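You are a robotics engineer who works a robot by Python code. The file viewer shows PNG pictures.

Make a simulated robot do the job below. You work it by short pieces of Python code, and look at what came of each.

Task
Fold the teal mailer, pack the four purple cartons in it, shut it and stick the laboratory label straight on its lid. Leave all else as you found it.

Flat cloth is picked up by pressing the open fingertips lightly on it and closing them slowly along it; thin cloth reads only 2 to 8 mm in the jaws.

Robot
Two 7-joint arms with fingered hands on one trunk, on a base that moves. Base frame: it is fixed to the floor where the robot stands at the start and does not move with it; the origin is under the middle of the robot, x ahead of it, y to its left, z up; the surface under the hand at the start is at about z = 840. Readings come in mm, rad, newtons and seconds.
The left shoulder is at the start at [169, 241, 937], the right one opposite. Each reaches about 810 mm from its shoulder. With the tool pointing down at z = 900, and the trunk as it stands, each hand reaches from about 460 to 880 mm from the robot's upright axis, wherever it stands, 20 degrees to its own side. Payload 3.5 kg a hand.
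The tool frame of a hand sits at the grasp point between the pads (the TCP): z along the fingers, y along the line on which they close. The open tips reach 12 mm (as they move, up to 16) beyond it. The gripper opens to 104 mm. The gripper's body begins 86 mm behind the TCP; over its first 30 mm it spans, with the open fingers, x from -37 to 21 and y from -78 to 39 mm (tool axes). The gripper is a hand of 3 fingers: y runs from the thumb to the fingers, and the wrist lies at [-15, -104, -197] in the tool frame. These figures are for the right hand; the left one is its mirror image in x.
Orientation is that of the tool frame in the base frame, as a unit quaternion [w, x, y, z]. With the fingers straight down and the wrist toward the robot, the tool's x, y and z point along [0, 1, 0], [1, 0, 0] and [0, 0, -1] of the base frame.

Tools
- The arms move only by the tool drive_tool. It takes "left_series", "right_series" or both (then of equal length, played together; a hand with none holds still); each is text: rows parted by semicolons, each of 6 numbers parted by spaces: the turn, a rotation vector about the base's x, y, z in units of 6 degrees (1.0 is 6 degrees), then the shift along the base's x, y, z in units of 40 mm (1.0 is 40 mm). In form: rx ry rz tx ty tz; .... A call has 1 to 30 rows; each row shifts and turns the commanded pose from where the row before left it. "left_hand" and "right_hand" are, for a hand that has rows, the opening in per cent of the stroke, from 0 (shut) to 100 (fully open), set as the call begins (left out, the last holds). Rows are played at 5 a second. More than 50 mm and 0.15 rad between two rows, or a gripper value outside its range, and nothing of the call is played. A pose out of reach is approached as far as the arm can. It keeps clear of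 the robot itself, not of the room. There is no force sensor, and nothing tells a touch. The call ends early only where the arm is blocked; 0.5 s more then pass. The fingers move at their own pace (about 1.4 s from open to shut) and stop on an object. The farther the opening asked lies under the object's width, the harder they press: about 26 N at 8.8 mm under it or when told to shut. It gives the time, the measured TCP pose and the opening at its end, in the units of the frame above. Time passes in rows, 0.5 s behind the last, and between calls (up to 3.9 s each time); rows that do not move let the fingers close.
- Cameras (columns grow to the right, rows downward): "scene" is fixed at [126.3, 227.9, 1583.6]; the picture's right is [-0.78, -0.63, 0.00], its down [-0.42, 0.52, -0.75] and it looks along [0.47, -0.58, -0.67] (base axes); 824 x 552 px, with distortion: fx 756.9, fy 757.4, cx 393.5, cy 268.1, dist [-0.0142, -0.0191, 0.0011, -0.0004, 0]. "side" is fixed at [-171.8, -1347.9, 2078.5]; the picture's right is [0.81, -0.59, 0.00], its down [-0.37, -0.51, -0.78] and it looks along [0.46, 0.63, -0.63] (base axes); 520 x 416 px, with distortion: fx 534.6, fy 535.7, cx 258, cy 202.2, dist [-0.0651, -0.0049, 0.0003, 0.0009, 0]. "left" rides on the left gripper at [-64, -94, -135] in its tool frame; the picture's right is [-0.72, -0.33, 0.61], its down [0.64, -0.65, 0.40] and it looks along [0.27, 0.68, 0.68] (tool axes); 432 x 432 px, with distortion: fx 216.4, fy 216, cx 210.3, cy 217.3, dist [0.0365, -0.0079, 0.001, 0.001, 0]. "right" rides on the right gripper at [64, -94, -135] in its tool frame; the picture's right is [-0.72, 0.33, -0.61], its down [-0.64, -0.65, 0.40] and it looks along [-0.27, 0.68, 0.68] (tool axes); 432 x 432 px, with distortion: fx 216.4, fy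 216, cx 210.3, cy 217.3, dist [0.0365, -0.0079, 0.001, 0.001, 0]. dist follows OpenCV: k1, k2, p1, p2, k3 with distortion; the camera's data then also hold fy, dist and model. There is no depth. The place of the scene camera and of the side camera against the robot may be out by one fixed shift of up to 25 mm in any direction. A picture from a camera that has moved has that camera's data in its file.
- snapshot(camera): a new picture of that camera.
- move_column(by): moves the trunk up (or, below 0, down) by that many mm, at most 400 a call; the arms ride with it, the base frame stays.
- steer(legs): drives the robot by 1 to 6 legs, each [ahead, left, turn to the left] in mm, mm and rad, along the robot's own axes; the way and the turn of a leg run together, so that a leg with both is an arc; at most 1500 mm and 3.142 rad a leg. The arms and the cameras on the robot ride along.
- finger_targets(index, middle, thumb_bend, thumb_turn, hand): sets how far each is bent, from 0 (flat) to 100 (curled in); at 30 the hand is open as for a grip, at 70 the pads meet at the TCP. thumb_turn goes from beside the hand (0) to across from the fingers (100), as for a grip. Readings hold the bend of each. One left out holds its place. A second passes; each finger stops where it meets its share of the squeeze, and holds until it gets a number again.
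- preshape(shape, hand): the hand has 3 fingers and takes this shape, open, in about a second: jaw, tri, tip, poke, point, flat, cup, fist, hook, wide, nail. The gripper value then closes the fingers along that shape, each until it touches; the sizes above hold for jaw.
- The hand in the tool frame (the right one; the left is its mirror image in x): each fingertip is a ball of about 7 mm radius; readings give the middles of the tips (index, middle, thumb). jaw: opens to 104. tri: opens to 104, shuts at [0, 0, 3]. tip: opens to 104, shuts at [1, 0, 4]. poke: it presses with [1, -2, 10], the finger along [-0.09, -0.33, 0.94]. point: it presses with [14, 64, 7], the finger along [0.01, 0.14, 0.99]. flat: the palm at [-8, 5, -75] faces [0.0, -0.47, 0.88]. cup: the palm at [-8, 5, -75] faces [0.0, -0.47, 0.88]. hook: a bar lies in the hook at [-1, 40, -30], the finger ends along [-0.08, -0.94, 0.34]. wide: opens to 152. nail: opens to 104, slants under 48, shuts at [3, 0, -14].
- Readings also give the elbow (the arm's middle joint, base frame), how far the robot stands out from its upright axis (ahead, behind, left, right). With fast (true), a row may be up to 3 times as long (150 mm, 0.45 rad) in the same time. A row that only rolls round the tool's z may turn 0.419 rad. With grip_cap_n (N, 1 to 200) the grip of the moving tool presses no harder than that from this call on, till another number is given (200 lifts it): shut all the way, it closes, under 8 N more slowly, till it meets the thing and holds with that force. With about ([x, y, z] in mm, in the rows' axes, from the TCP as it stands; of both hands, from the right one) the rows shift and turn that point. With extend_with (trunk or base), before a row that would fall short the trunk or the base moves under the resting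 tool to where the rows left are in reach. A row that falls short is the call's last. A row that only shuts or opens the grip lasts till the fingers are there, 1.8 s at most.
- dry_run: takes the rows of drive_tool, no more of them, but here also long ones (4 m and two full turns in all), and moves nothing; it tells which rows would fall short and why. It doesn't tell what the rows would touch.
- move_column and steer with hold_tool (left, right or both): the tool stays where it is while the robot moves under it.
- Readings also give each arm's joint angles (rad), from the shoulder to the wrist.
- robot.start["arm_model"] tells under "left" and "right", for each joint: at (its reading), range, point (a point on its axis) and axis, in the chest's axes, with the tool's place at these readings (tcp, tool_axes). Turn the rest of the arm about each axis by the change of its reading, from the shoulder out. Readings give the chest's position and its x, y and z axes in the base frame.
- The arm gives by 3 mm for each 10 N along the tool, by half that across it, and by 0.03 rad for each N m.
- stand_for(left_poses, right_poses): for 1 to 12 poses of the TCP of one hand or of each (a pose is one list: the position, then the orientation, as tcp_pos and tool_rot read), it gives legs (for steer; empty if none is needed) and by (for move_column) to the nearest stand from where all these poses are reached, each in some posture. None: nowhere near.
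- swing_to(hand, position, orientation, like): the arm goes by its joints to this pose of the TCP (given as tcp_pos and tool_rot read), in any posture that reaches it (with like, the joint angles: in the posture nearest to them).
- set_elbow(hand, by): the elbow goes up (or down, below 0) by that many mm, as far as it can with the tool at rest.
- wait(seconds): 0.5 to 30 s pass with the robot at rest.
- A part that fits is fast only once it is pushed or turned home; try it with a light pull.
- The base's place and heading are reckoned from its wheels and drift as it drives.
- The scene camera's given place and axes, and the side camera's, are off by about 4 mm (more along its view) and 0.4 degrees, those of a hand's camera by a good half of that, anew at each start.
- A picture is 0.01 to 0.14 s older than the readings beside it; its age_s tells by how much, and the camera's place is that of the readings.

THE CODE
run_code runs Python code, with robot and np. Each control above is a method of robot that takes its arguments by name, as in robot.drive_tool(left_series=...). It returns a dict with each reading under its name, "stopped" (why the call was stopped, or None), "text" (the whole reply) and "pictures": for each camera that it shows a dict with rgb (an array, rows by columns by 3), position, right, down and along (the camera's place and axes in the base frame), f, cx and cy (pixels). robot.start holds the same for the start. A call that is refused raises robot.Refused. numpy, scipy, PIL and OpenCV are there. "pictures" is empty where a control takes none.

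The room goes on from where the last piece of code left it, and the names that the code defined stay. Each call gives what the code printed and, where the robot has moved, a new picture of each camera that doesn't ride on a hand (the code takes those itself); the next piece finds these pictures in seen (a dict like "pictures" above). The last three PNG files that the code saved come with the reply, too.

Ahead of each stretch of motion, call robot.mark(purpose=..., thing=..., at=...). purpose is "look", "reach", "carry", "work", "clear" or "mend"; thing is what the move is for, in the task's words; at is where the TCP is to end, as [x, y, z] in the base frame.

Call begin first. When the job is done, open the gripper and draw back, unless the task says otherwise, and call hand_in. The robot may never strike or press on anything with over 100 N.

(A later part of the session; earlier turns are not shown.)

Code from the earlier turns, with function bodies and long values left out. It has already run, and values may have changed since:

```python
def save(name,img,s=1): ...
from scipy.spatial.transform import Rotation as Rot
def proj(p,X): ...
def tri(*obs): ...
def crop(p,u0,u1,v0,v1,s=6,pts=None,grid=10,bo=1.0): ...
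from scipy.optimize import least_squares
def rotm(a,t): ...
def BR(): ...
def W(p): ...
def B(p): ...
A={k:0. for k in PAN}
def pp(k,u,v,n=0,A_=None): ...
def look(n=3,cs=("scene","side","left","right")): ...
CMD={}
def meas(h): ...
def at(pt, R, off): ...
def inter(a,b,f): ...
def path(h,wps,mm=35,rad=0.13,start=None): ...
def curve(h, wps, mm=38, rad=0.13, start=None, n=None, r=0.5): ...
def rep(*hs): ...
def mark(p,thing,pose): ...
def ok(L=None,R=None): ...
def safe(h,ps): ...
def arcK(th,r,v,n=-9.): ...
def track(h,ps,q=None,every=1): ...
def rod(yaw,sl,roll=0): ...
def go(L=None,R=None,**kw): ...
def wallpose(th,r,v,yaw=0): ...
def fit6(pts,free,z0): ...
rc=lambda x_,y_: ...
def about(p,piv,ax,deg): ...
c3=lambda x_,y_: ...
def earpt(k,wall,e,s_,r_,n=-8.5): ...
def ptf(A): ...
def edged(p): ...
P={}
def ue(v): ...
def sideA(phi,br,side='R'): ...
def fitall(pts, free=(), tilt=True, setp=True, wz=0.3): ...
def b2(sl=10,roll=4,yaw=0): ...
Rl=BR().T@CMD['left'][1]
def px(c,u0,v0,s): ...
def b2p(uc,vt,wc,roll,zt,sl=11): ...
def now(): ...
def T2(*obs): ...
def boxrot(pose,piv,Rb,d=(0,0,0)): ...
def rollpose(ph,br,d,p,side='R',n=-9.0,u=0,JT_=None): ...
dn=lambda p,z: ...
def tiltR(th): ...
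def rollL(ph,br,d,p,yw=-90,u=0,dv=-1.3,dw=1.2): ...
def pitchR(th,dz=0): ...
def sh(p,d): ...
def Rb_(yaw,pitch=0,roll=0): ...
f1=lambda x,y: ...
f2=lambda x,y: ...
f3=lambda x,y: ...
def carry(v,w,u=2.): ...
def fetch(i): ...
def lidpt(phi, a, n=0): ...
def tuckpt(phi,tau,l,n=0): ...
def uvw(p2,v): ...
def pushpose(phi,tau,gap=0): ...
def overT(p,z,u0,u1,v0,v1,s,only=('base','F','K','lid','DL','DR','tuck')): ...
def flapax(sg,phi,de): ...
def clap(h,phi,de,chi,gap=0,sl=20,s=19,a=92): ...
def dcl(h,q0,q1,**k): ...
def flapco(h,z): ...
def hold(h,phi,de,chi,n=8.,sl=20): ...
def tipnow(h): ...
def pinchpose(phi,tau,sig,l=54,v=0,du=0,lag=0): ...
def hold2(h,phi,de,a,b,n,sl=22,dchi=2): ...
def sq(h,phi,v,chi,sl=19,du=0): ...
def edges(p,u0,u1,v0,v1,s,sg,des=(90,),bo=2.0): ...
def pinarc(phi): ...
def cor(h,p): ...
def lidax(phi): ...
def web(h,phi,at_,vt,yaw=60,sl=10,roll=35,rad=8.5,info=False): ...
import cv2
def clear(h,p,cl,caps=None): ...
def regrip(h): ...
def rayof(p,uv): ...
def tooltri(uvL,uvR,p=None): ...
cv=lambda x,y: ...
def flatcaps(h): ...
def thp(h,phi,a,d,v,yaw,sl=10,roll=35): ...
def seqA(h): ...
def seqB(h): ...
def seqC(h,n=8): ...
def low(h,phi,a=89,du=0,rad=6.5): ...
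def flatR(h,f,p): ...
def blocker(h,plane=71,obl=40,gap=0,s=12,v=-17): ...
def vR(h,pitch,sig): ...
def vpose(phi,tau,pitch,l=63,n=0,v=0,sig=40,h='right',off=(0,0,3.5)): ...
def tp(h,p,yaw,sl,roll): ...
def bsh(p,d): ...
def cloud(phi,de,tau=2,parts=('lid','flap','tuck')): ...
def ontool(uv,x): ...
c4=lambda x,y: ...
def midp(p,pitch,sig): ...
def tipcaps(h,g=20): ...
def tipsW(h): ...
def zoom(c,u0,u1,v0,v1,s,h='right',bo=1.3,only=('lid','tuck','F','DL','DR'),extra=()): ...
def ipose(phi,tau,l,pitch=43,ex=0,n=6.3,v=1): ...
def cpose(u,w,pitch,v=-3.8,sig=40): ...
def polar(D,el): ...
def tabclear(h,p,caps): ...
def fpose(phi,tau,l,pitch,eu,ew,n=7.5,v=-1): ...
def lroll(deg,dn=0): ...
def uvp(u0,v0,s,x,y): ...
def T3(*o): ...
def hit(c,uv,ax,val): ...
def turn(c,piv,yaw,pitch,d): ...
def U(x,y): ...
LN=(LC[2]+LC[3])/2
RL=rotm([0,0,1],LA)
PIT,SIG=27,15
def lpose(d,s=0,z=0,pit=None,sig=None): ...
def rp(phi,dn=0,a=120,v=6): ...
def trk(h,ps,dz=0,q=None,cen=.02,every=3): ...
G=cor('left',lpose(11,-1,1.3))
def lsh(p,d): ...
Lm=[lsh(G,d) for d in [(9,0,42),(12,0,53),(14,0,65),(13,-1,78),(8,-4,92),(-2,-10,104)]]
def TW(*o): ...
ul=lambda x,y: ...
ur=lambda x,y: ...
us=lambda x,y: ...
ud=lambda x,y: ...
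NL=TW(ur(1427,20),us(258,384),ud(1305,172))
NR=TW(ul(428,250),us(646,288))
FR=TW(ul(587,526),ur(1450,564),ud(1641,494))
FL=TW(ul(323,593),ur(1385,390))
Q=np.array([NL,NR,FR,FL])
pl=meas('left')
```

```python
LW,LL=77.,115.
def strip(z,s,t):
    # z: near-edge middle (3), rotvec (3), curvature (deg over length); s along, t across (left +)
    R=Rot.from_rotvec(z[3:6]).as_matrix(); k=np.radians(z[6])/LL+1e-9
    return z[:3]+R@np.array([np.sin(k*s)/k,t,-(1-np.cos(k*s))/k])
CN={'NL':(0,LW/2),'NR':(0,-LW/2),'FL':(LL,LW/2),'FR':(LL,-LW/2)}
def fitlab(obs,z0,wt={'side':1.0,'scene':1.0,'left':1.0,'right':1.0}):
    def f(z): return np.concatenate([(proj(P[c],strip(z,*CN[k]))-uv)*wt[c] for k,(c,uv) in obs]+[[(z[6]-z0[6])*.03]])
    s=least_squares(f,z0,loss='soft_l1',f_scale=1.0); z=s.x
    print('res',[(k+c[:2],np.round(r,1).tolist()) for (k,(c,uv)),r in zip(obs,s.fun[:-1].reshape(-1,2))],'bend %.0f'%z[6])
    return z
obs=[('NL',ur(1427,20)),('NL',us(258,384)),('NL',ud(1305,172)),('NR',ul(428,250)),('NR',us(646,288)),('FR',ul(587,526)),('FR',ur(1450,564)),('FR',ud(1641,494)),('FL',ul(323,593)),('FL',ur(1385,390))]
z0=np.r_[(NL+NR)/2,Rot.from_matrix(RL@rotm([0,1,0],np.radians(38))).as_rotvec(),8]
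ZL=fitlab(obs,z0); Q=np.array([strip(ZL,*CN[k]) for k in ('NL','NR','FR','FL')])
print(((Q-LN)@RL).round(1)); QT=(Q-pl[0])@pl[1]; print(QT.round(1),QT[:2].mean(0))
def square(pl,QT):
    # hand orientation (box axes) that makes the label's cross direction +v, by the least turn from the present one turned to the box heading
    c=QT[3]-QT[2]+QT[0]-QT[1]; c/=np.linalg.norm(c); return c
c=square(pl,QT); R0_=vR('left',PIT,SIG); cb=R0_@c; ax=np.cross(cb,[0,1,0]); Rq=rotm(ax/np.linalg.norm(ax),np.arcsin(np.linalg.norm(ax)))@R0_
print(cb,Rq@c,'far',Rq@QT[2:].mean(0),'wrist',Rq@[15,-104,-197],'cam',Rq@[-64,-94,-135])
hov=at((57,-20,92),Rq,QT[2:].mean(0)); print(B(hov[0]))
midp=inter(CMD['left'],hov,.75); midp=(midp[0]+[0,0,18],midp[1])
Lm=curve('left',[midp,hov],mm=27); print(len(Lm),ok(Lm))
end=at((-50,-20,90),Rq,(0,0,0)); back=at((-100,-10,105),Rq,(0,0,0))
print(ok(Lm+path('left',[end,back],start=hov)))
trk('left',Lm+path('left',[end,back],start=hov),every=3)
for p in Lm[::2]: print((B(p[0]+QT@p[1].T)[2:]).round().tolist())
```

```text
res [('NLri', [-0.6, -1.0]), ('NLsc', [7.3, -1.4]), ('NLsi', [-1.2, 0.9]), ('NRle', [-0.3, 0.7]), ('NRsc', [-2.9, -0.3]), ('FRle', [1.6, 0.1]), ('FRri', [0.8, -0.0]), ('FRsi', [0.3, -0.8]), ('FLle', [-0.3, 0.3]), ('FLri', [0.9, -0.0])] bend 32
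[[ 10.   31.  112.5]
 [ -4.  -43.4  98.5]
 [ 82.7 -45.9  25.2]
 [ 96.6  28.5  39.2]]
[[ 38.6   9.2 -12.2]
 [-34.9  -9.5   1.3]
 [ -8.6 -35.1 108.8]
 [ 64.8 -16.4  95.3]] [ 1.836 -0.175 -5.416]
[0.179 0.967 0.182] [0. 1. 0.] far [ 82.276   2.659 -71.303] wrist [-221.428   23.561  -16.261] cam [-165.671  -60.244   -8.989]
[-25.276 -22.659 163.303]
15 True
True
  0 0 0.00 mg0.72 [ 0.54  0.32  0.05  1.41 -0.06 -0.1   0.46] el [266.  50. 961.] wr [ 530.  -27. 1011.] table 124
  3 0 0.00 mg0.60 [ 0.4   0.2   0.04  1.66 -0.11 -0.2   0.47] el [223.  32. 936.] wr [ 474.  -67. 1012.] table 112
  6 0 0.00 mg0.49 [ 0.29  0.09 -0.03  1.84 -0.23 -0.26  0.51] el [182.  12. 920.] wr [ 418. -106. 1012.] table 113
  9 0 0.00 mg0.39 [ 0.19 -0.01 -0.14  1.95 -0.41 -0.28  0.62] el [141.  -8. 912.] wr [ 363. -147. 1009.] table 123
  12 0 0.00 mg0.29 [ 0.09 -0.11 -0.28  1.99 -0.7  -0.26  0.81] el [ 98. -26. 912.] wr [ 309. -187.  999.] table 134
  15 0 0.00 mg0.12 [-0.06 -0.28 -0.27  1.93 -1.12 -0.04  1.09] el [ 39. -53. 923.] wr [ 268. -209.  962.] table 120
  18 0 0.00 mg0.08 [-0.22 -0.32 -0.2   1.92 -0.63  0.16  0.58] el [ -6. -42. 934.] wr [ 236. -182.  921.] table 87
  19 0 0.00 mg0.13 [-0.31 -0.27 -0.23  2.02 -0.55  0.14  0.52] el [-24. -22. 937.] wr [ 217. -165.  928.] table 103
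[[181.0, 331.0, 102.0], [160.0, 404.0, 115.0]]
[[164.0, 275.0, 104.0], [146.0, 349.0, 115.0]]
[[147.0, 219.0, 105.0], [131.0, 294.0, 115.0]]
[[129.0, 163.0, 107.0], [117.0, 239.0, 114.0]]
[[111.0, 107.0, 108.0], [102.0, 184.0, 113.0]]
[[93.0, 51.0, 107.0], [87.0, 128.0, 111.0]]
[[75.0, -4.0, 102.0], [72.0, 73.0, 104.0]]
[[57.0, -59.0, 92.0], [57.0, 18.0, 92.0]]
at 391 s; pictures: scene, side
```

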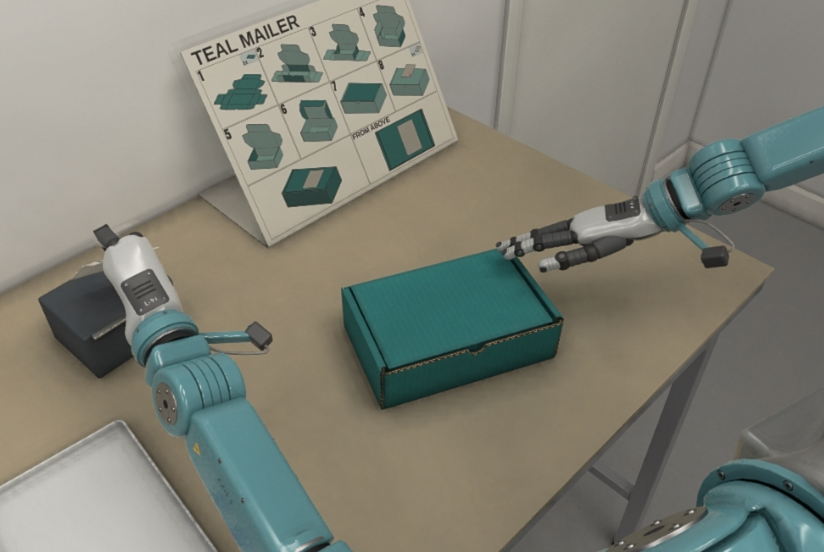

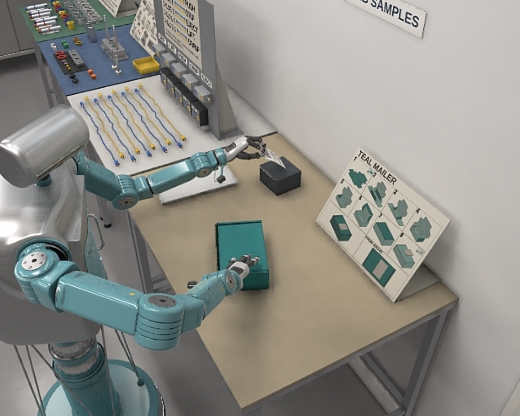

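```python
fine=curve('left',[midp,cor('left',hov)],n=200)
ts=np.linspace(0,1,19)[1:]; sm=.35*ts+.65*(3*ts**2-2*ts**3)
Lm=[fine[int(round(s*200))-1] for s in sm]
mark('carry','laboratory label',Lm[-1])
go(Lm,None,quiet=True)
rep(); look(4)
pl=meas('left'); Qp=pl[0]+QT@pl[1].T
save('a.png',crop(P['scene'],335,575,190,410,5,grid=0,bo=1.2,pts=Qp))
save('b.png',np.hstack([crop(P['left'],150,370,180,400,4,grid=0,bo=1.3,pts=Qp),crop(P['right'],90,310,20,240,4,grid=0,bo=1.3,pts=Qp)]))
save('c.png',crop(P['side'],195,285,200,295,11,grid=0,pts=Qp))
```

```text
left tcp(box) [-25.514 -24.938 161.6  ] err [ 0.562 -2.679 -1.703] rot [0.185 0.157 0.044] open 0.0 jaw bend [70.0, 69.0, 70.0, 100.0] 
   tips(box) [[-20.5, -30.3, 165.9], [-17.5, -13.5, 166.1], [-24.7, -25.1, 156.0]] tips(tool) [[-6.1, 4.6, 3.7], [10.0, 10.1, 3.4], [1.5, -4.6, 3.0]] 
   q [0.255, 0.216, -0.719, 1.965, -1.203, -0.674, 1.58] elbow [-465.599  165.738   79.2  ]
right tcp(box) [ -16.508 -169.477   66.1  ] err [-0.986 -1.084 -1.025] rot [-0.175  0.161 -0.116] open 96.0 flat bend [0.0, 1.0, 71.0, 0.0] 
   tips(box) [[18.0, -87.8, 112.1], [41.1, -89.8, 103.0], [-28.4, -110.8, 124.0]] tips(tool) [[11.2, 95.9, -25.4], [-9.8, 103.6, -14.4], [39.8, 56.4, -46.5]] 
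   q [1.766, 0.712, -2.135, 1.768, 1.047, -0.215, 0.552] elbow [-195.054 -515.415  374.8  ]
at 396 s; pictures: scene, side, a.png, b.png, c.png
```

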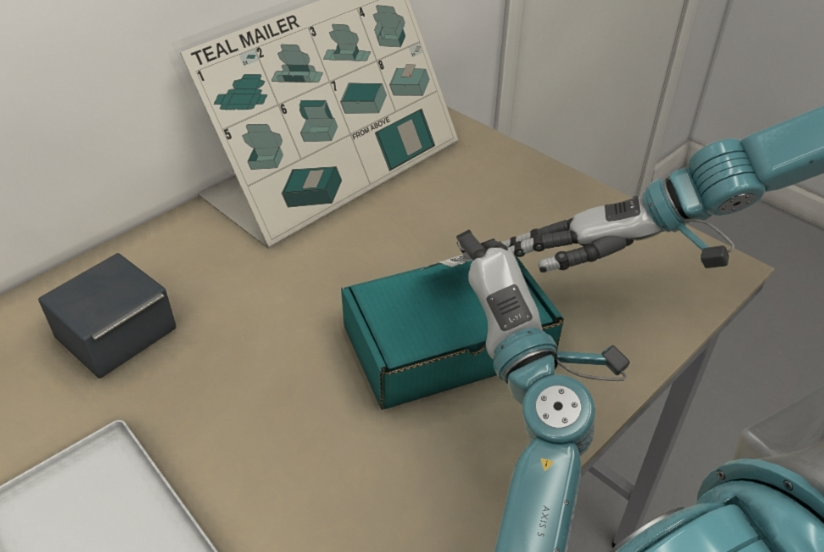

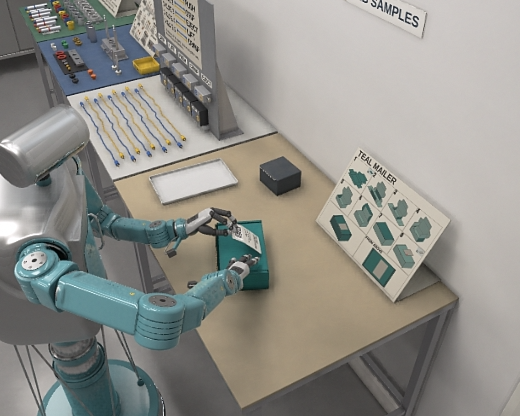

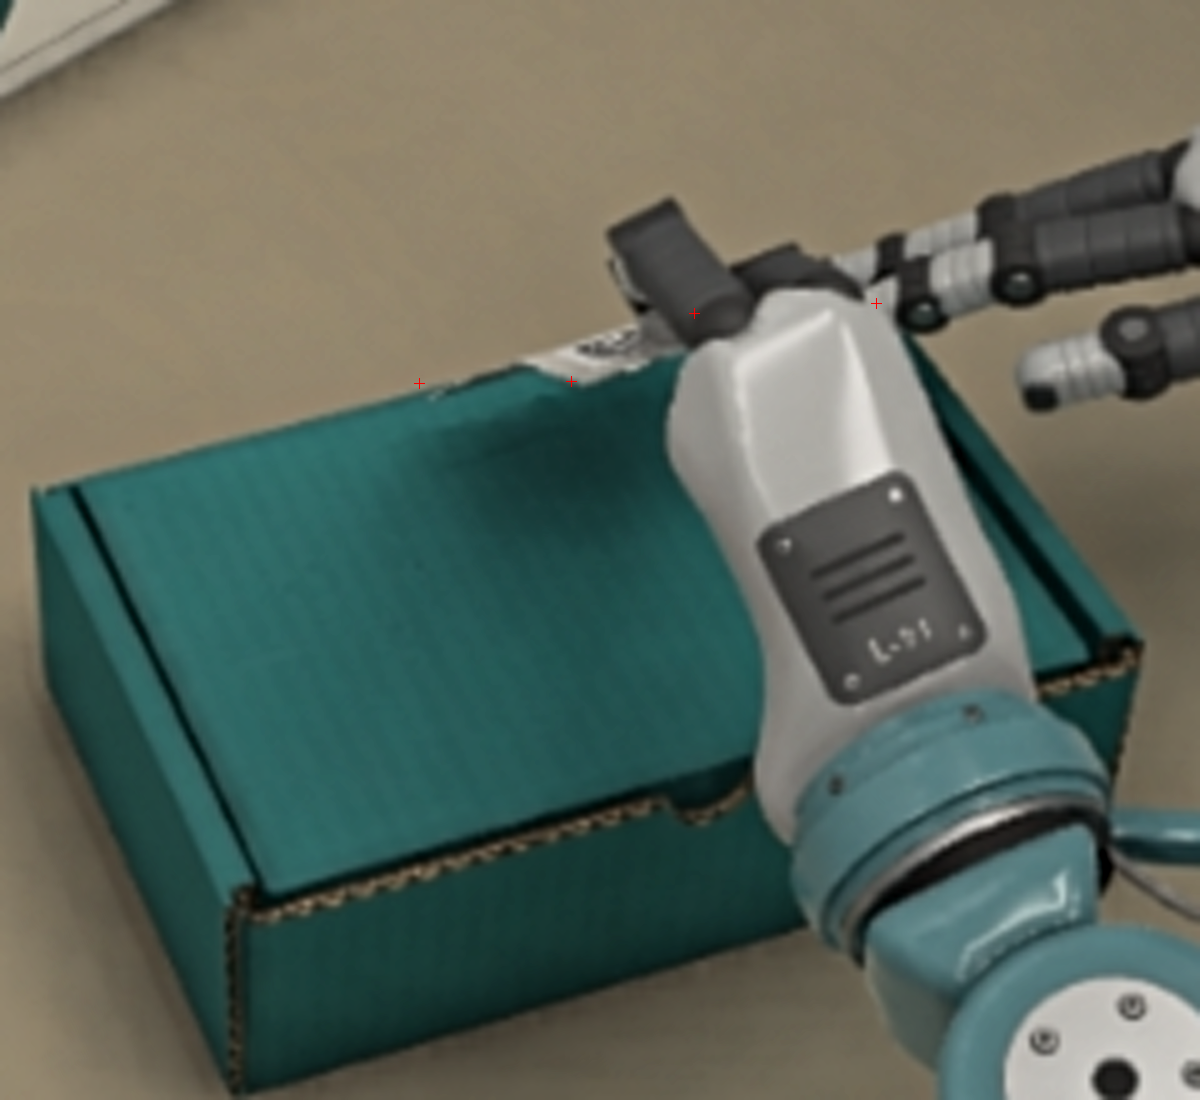

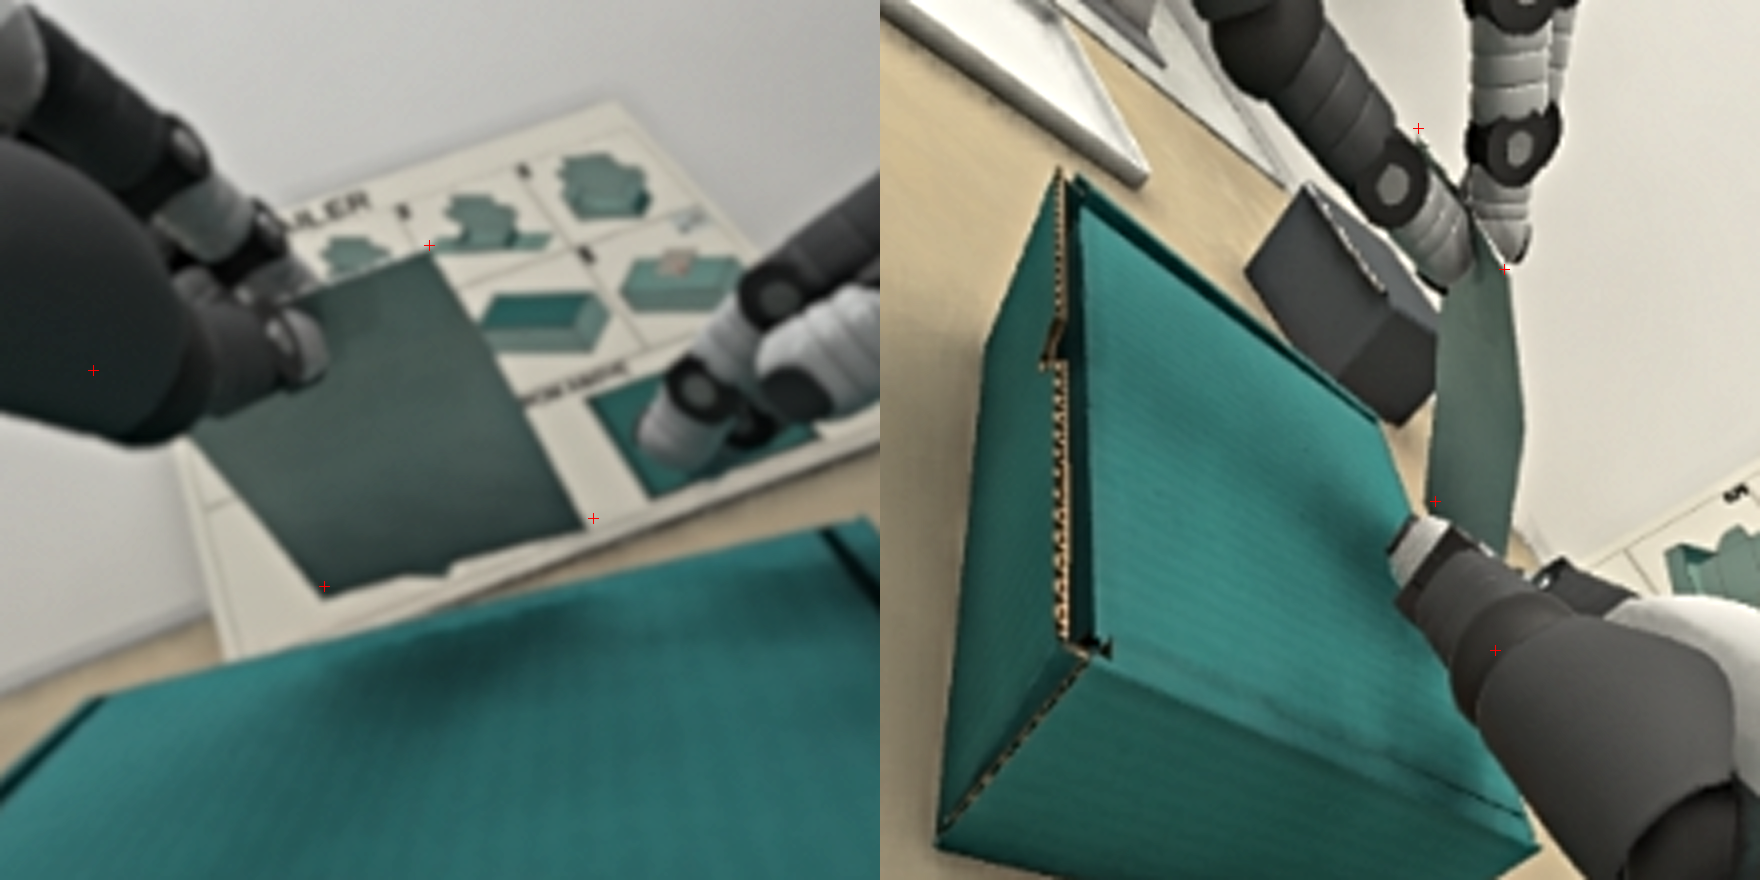

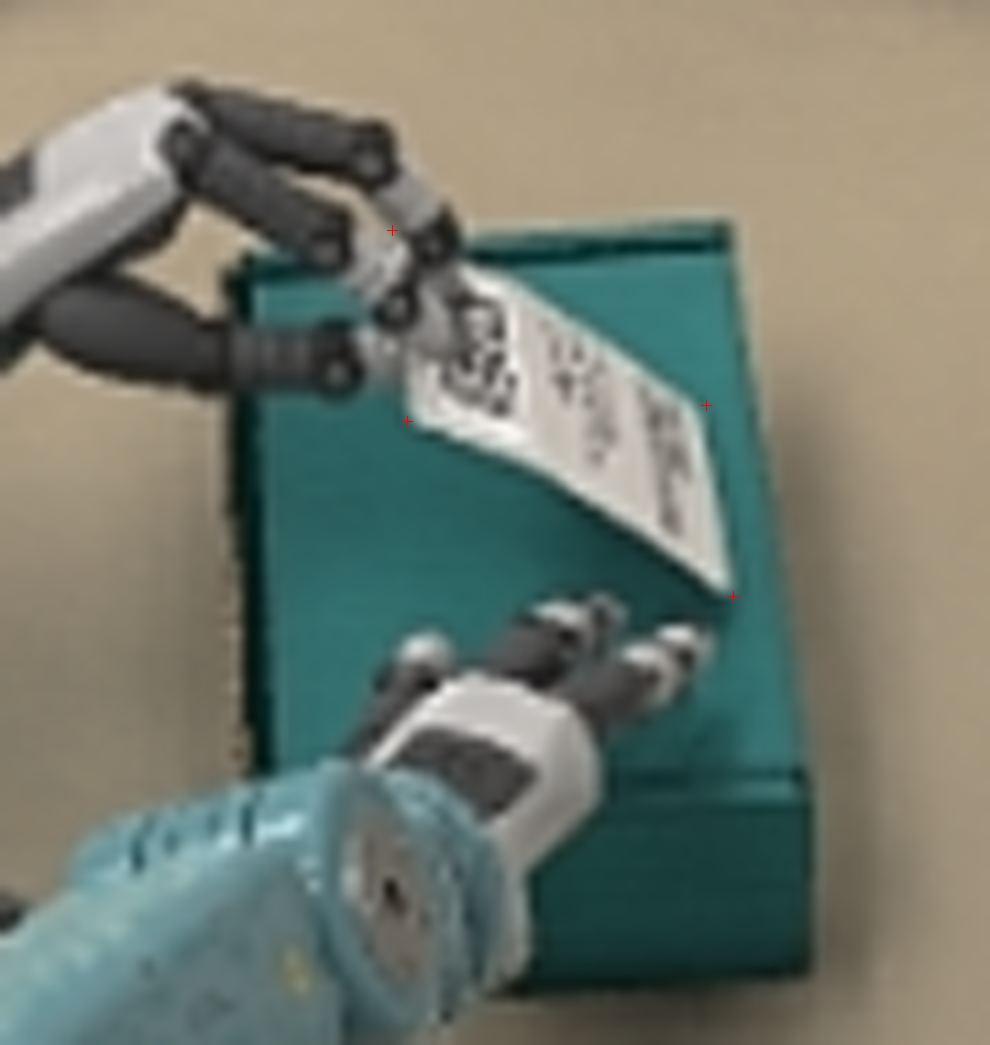

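```python
look(6)
save('a.png',crop(P['left'],190,390,225,375,8,grid=0,bo=1.3))
save('b.png',crop(P['right'],95,275,40,250,6,grid=0,bo=1.3))
save('c.png',np.hstack([crop(P['side'],210,275,212,295,13,grid=0,bo=1.2),cv2.resize(crop(P['scene'],405,475,240,300,14,grid=0,bo=1.3),(980,840))[:0].reshape(0,980,3) if False else np.pad(crop(P['scene'],405,475,240,300,14,grid=0,bo=1.3),((0,1079-840),(0,0),(0,0)))]))
```

```text
at 396 s; pictures: a.png, b.png, c.png
```

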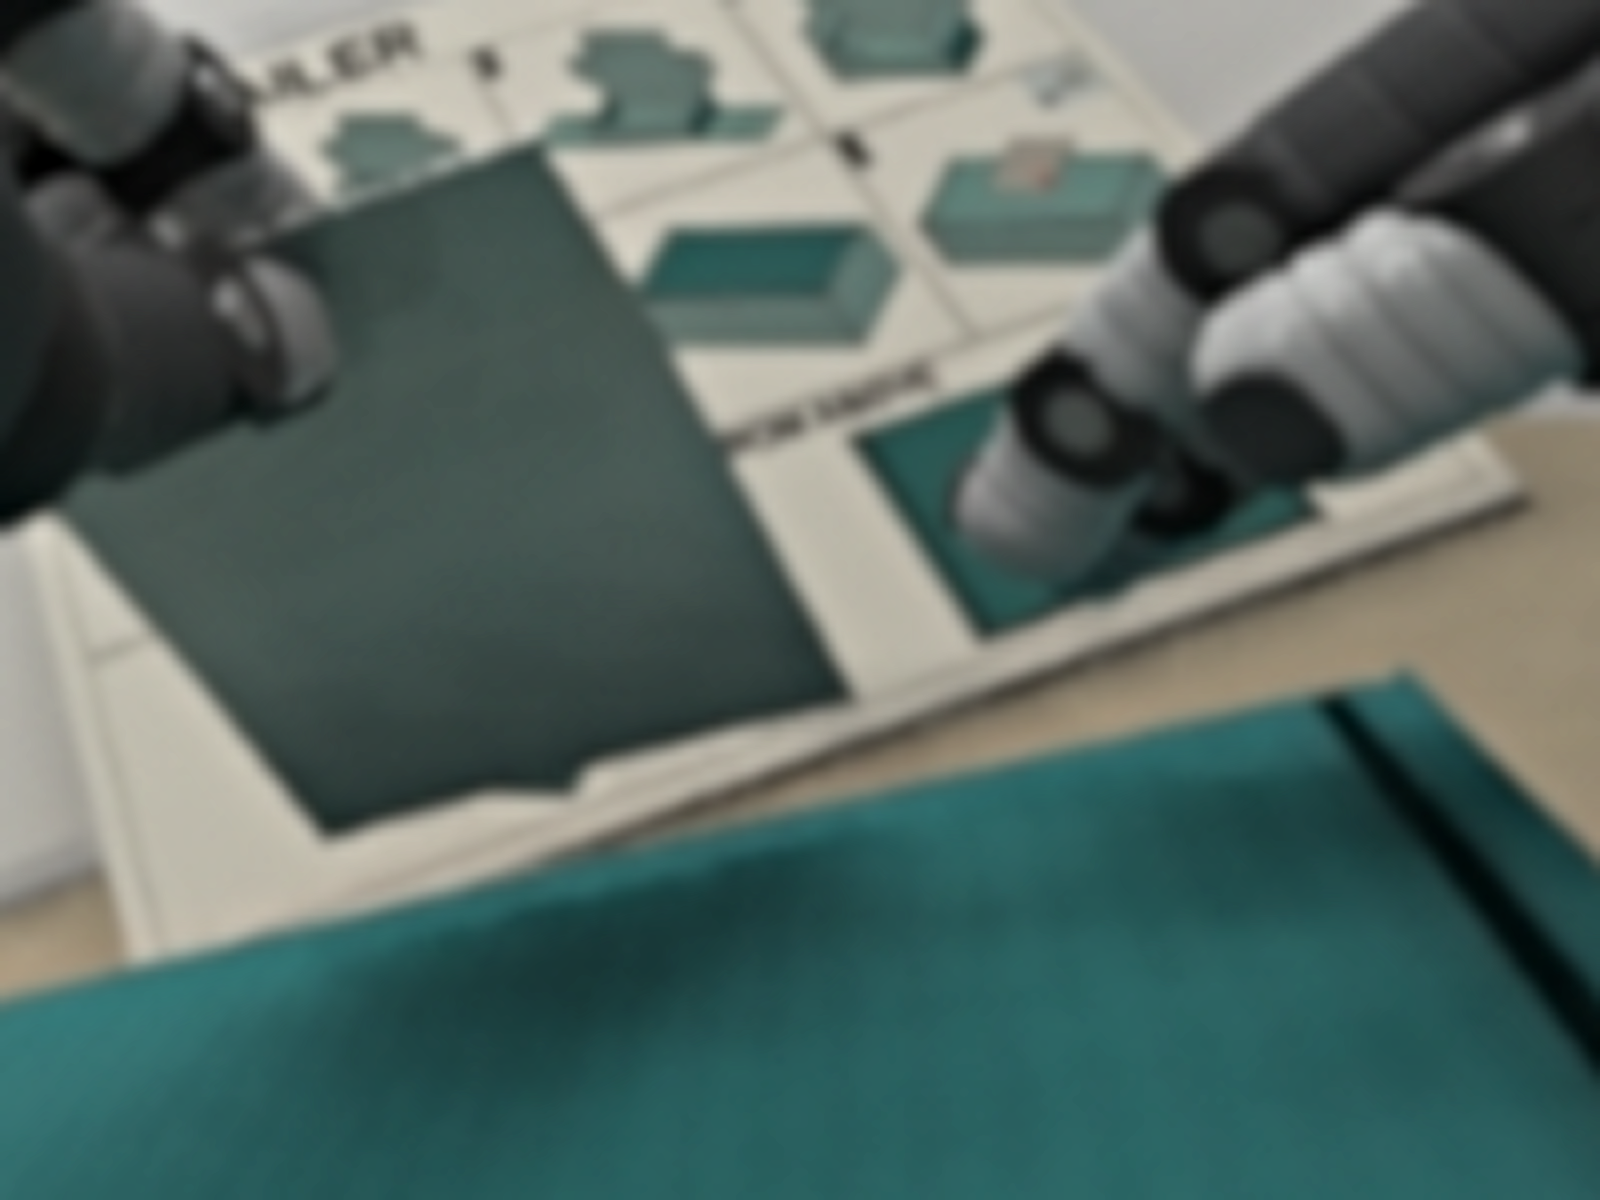

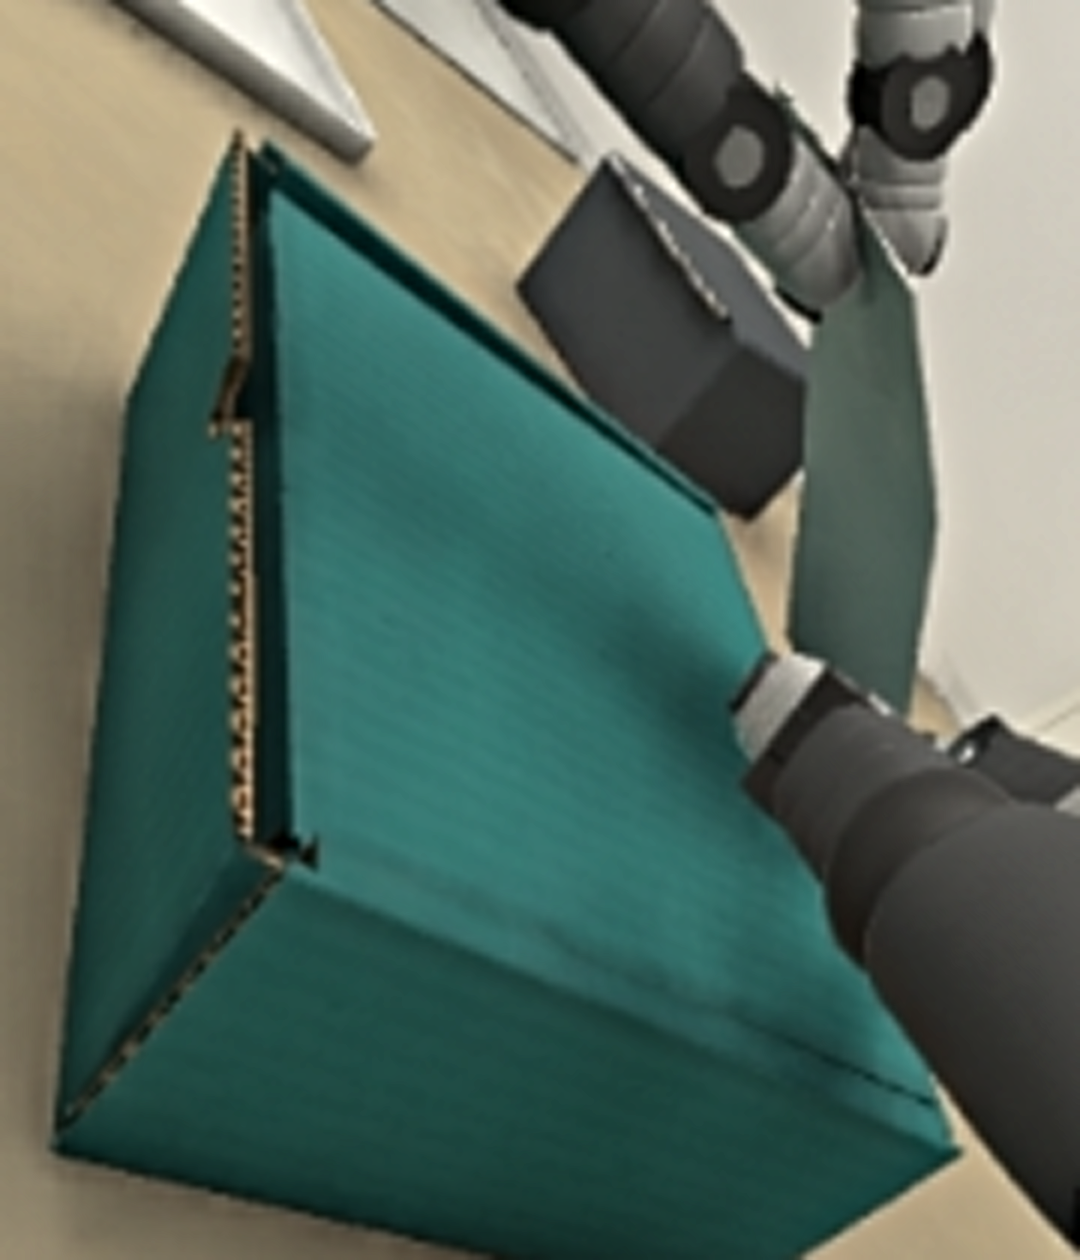

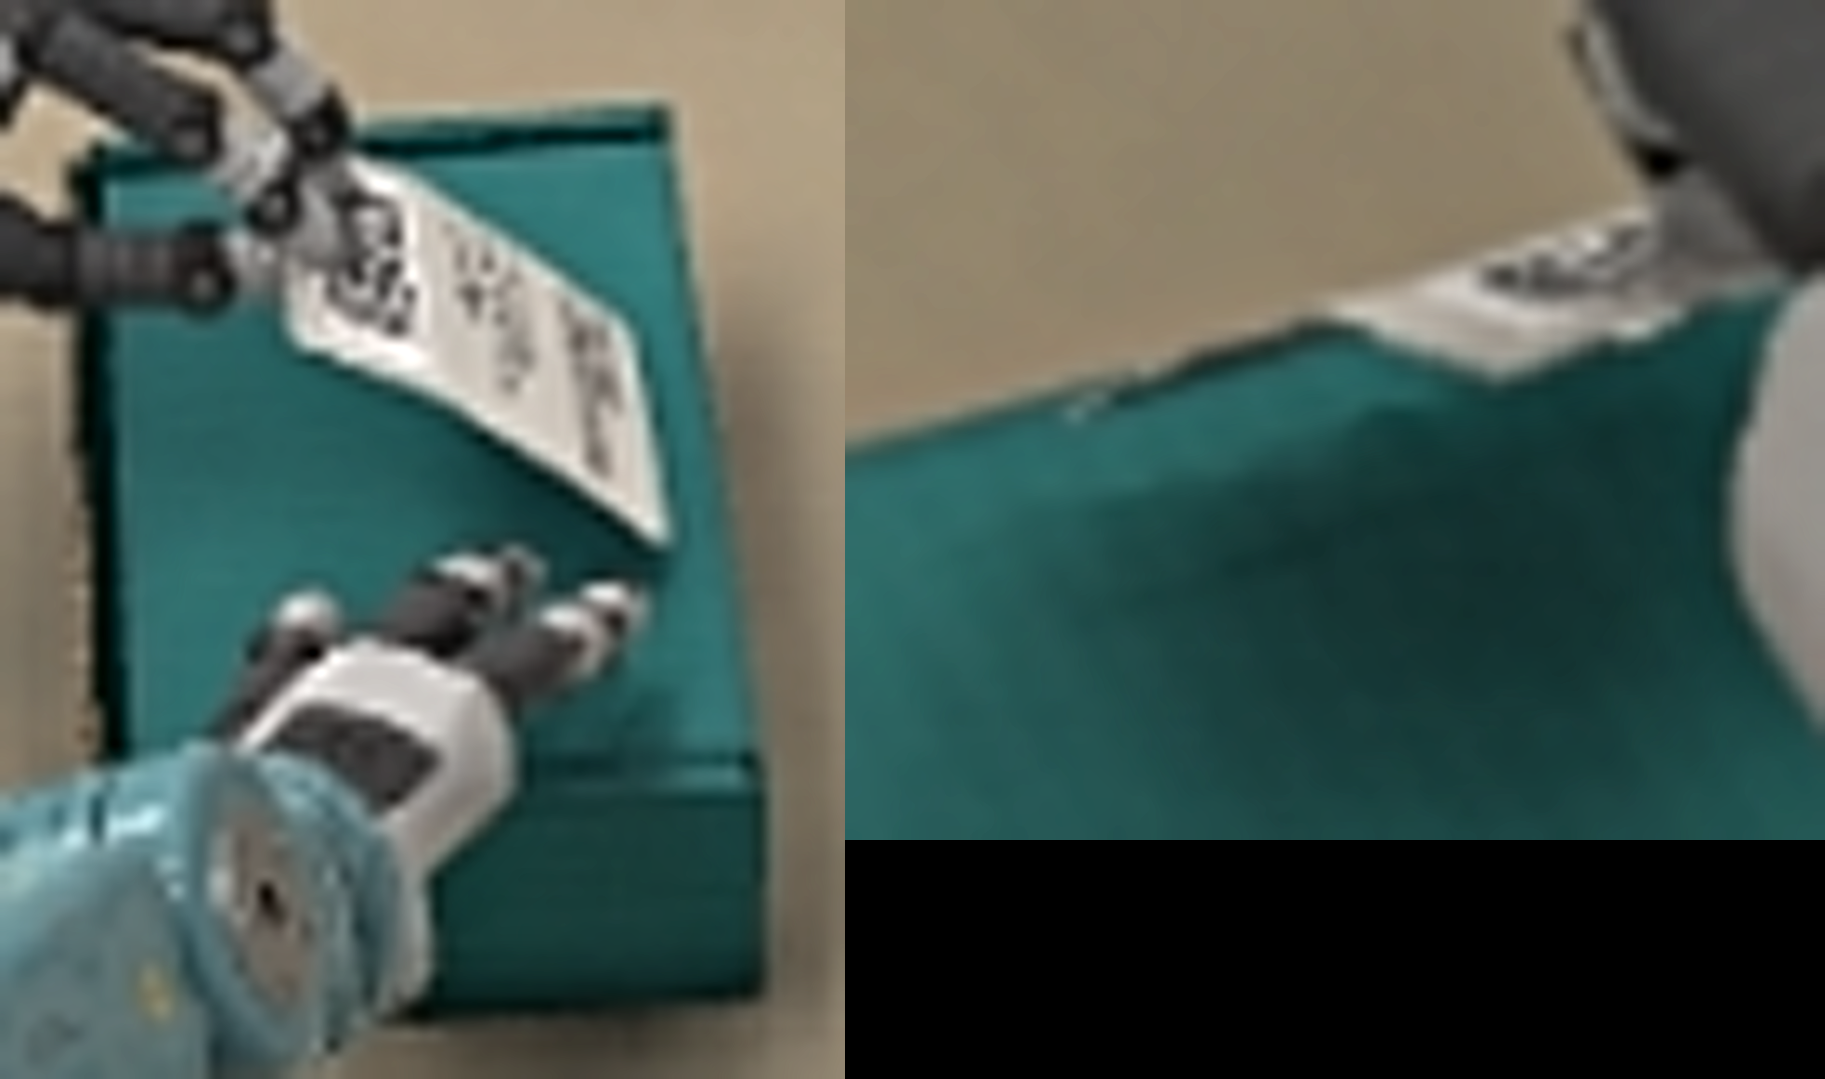

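```python
s5=px('scene',335,190,5); r6=px('right',95,40,6); l8=px('left',190,225,8); l4=px('left',150,180,4); d13=px('side',210,212,13)
A['lid']=89.5
pts=[s5('lid',284,106,-1.5,272,893),s5('lid',143,106,-1.5,85,487),s5('lid',284,-106,-1.5,1087,655),s5('F',-143,12,0,665,805),s5('F',-143,114,0,250,920),s5('F',-143,-114,0,1135,660),px('scene',325,210,5)('lid',143,-106,-1.5,885,190),
 r6('lid',284,106,-1.5,272,193),r6('lid',143,106,-1.5,715,513),r6('lid',284,-106,-1.5,296,835),r6('lid',143,-106,-1.5,928,1098),r6('F',-143,114,0,238,130),r6('F',-143,-114,0,243,848),r6('OR',73,-189,-1.5,962,1152),
 l8('lid',143,-106,-1.5,1310,700),l8('OR',73,-189,-1.5,1407,670),l4('lid',143,106,-1.5,108,698),
 d13('lid',143,106,-1.5,668,142),d13('lid',284,106,-1.5,108,182),d13('lid',143,-106,-1.5,752,755),d13('OR',73,-117.5,-1.5,762,995)]
z=fitall(pts,free=('lid','F','K'),tilt=False)
print('phi',180-A['K']-A['lid'],pp('lid',143,0,-1.5),pp('lid',284,0,-1.5))
import copy
P0=copy.deepcopy(P)
for c in P:
    pc=[p for p in pts if p[0]==c]; X=np.array([W(pp(*p[1:5])) for p in pc]); uv=np.array([p[5:] for p in pc])
    def mk(x):
        q=dict(P0[c]); Rr=Rot.from_rotvec(x[:3]).as_matrix()
        for k in('right','down','along'): q[k]=Rr@np.array(P0[c][k])
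        q['position']=P0[c]['position']+x[3:]; return q
    s=least_squares(lambda x:np.r_[(proj(mk(x),X)-uv).ravel(),x[:3]/.008,x[3:]/3],np.zeros(6),loss='soft_l1')
    P[c]=mk(s.x); print(c,np.degrees(s.x[:3]).round(2),s.x[3:].round(1),np.abs(s.fun[:-6]).mean().round(2))
ul=lambda x,y:('left',uvp(190,225,8,x,y)); ur=lambda x,y:('right',uvp(95,40,6,x,y)); us=lambda x,y:('scene',uvp(405,240,14,x-845,y)); ud=lambda x,y:('side',uvp(210,212,13,x,y))
obs=[('NR',ul(540,142)),('FR',ul(852,695)),('FL',ul(326,840)),('NL',ur(778,90)),('NR',ur(910,288)),('FL',ur(790,637)),('NR',ud(292,340)),('FR',ud(672,553)),('FL',ud(618,310)),('FL',us(1068,420)),('NL',us(1497,384))]
for k in CN: print(k,T3(*[o for kk,o in obs if kk==k]))
z0=np.r_[Qp[:2].mean(0),Rot.from_matrix(BR()@rotm([0,1,0],np.radians(28))).as_rotvec(),25]
ZL=fitlab(obs,z0); Q=np.array([strip(ZL,*CN[k]) for k in ('NL','NR','FR','FL')]); print(B(Q).round(1))
Rl=BR().T@Rot.from_rotvec(ZL[3:6]).as_matrix(); print('cross',Rl[:,1],'along',Rl[:,0])
QT=(Q-pl[0])@pl[1]; print(QT.round(1))
```

```text
d [ 0.1 -2.  -0. ] yaw/pitch/roll [-0.  0.  0.] {'lid': 90.3, 'F': 83.6, 'K': 92.0}
res [('rilid', [-1.0, -2.2]), ('rilid', [2.0, -0.7]), ('riF', [0.7, -2.5]), ('lelid', [-0.5, -1.7]), ('lelid', [0.5, -2.1])]
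{'O': array([ 485.055, -343.581,  840.   ]), 'ang': np.float64(-0.5391654990457089)}
phi -2.304001291949632 [69.479  0.    73.956] [-71.407   0.     68.288]
scene [ 0.   -0.05  0.03] [-1.1  0.3  0.7] 0.5
side [-0.02 -0.09  0.13] [-0.  -0.   0.1] 0.37
left [ 0.09 -0.15 -0.14] [-0.1 -0.5  0.8] 0.43
right [-0.04  0.04 -0.02] [-1.6 -0.4  2.3] 0.66
Traceback (most recent call last):
  File "code256", line 17, in <module>
    s=least_squares(lambda x:np.r_[(proj(mk(x),X)-uv).ravel(),x[:3]/.008,x[3:]/3],np.zeros(6),loss='soft_l1')
  File "code256", line 17, in <lambda>
    s=least_squares(lambda x:np.r_[(proj(mk(x),X)-uv).ravel(),x[:3]/.008,x[3:]/3],np.zeros(6),loss='soft_l1')
                                    ~~~~^^^^^^^^^
  File "code2", line 17, in proj
    return np.stack([u,v],-1).reshape(sh+(2,))
           ~~~~~~~~~~~~~~~~~~~~~~~~~~^^^^^^^^^
ValueError: cannot reshape array of size 0 into shape (2,)
at 396 s; pictures: none, as the robot has not moved
```

```python
ul=lambda x,y:('left',uvp(190,225,8,x,y)); ur=lambda x,y:('right',uvp(95,40,6,x,y)); us=lambda x,y:('scene',uvp(405,240,14,x-845,y)); ud=lambda x,y:('side',uvp(210,212,13,x,y))
obs=[('NR',ul(540,142)),('FR',ul(852,695)),('FL',ul(326,840)),('NL',ur(778,90)),('NR',ur(910,288)),('FL',ur(790,637)),('NR',ud(292,340)),('FR',ud(672,553)),('FL',ud(618,310)),('FL',us(1068,420)),('NL',us(1497,384))]
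for k in CN: print(k,T3(*[o for kk,o in obs if kk==k]))
z0=np.r_[Qp[:2].mean(0),Rot.from_matrix(BR()@rotm([0,1,0],np.radians(28))).as_rotvec(),25]
ZL=fitlab(obs,z0); Q=np.array([strip(ZL,*CN[k]) for k in ('NL','NR','FR','FL')]); print(B(Q).round(1))
Rl=BR().T@Rot.from_rotvec(ZL[3:6]).as_matrix(); print('cross',Rl[:,1],'along',Rl[:,0])
QT=(Q-pl[0])@pl[1]; print(QT.round(1)); rep('left')
```

```text
NL (array([-31.1,  15.6, 163. ]), array([1.1, 1.1]))
NR (array([-30.1, -59. , 164.2]), array([1.2, 0.7, 0.5]))
FL (array([51.2, 18.3, 90.8]), array([1.8, 2.6, 4.5, 1.1]))
FR (array([ 55.8, -57.1,  89.5]), array([0.4, 0.4]))
res [('NRle', [-0.1, -1.2]), ('FRle', [1.8, -0.4]), ('FLle', [-0.4, 0.2]), ('NLri', [-1.5, -0.9]), ('NRri', [-0.3, 1.5]), ('FLri', [-0.5, -0.4]), ('NRsi', [0.1, 0.4]), ('FRsi', [-0.4, 0.2]), ('FLsi', [0.9, 1.8]), ('FLsc', [-0.6, -0.7]), ('NLsc', [-1.3, -0.5])] bend 45
[[-31.4  17.3 163.2]
 [-29.9 -59.7 164. ]
 [ 54.4 -58.8  90.1]
 [ 52.8  18.2  89.2]]
cross [-0.02   1.    -0.011] along [ 0.946  0.015 -0.325]
[[ 37.7   8.5 -12.8]
 [-36.   -8.6   1.5]
 [ -9.1 -36.  106.9]
 [ 64.6 -18.9  92.5]]
left tcp(box) [-25.619 -22.924 161.6  ] err [ 0.564 -2.678 -1.703] rot [0.185 0.157 0.044] open 0.0 jaw bend [70.0, 69.0, 70.0, 100.0] 
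   tips(box) [[-20.6, -28.3, 165.9], [-17.6, -11.5, 166.1], [-24.8, -23.1, 156.0]] tips(tool) [[-6.1, 4.6, 3.7], [10.0, 10.1, 3.4], [1.5, -4.6, 3.0]] 
   q [0.255, 0.216, -0.719, 1.965, -1.203, -0.674, 1.58] elbow [-465.824  167.477   79.2  ]
at 396 s; pictures: none, as the robot has not moved
```

```python
N0=B(Q[:2].mean(0)); c0=CMD['left']
Rc_=rotm([0,0,1],np.radians(-1.1))@rotm([1,0,0],np.radians(.6))
E=np.array([56.5,73.5])
def lay(ang,ch,dz=0,f=1):
    n=np.array([E[0]-ch*np.cos(np.radians(ang)),-20.5,E[1]+ch*np.sin(np.radians(ang))+dz])
    return boxrot(c0,N0,Rot.from_rotvec(Rot.from_matrix(Rc_).as_rotvec()*f).as_matrix(),n-N0)
Lm=[lay(41.3,112.2,9,.6),lay(41.3,112.2,3),lay(41.3,112.2,0),lay(37.5,113.2),lay(33,114.2),lay(28.5,114.8),lay(24,115),lay(20,114.9),lay(16.5,114.7),lay(13.5,114.4),lay(11,114.1)]
print([B(p[0]).round(1).tolist() for p in Lm]); p=Lm[-1]; print(p[0]+p[1]@[15,-104,-197],p[0]+p[1]@[-64,-94,-135])
mark('carry','laboratory label',Lm[-1])
go(Lm,None,quiet=True)
rep('left'); look(5)
T_=[W([u,v,73.5-(57-u)*.04]) for u,v in[(56.5,18.5),(56.5,-58.5),(-58.5,-58.5),(-58.5,18.5)]]
save('a.png',crop(P['scene'],335,575,210,410,5,grid=0,bo=1.2,pts=T_))
save('b.png',np.hstack([crop(P['left'],150,390,150,390,4,grid=0,bo=1.3,pts=T_),crop(P['right'],70,310,20,260,4,grid=0,bo=1.3,pts=T_)]))
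save('c.png',crop(P['side'],195,285,200,295,11,grid=0,pts=T_))
```

```text
[[-23.3, -19.6, 156.3], [-23.3, -19.6, 150.3], [-23.3, -19.6, 147.3], [-28.8, -19.6, 142.1], [-34.8, -19.6, 135.4], [-39.9, -19.6, 128.0], [-44.1, -19.6, 120.0], [-47.0, -19.6, 112.5], [-49.0, -19.6, 105.8], [-50.2, -19.6, 99.9], [-51.0, -19.6, 95.0]]
[ 255.886 -196.925  918.986] [ 258.801 -297.6    925.38 ]
left tcp(box) [-50.313 -20.801  93.1  ] err [ 0.693 -1.154 -1.9  ] rot [ 0.081 -0.054  0.084] open 0.0 jaw bend [70.0, 69.0, 70.0, 100.0] 
   tips(box) [[-45.4, -26.3, 97.4], [-42.1, -9.6, 97.7], [-49.5, -21.0, 87.5]] tips(tool) [[-6.1, 4.6, 3.7], [10.0, 10.1, 3.4], [1.5, -4.6, 3.0]] 
   q [0.164, 0.271, -0.768, 1.834, -1.55, -0.672, 1.96] elbow [-491.829  176.273   78.2  ]
at 398 s; pictures: scene, side, a.png, b.png, c.png
```

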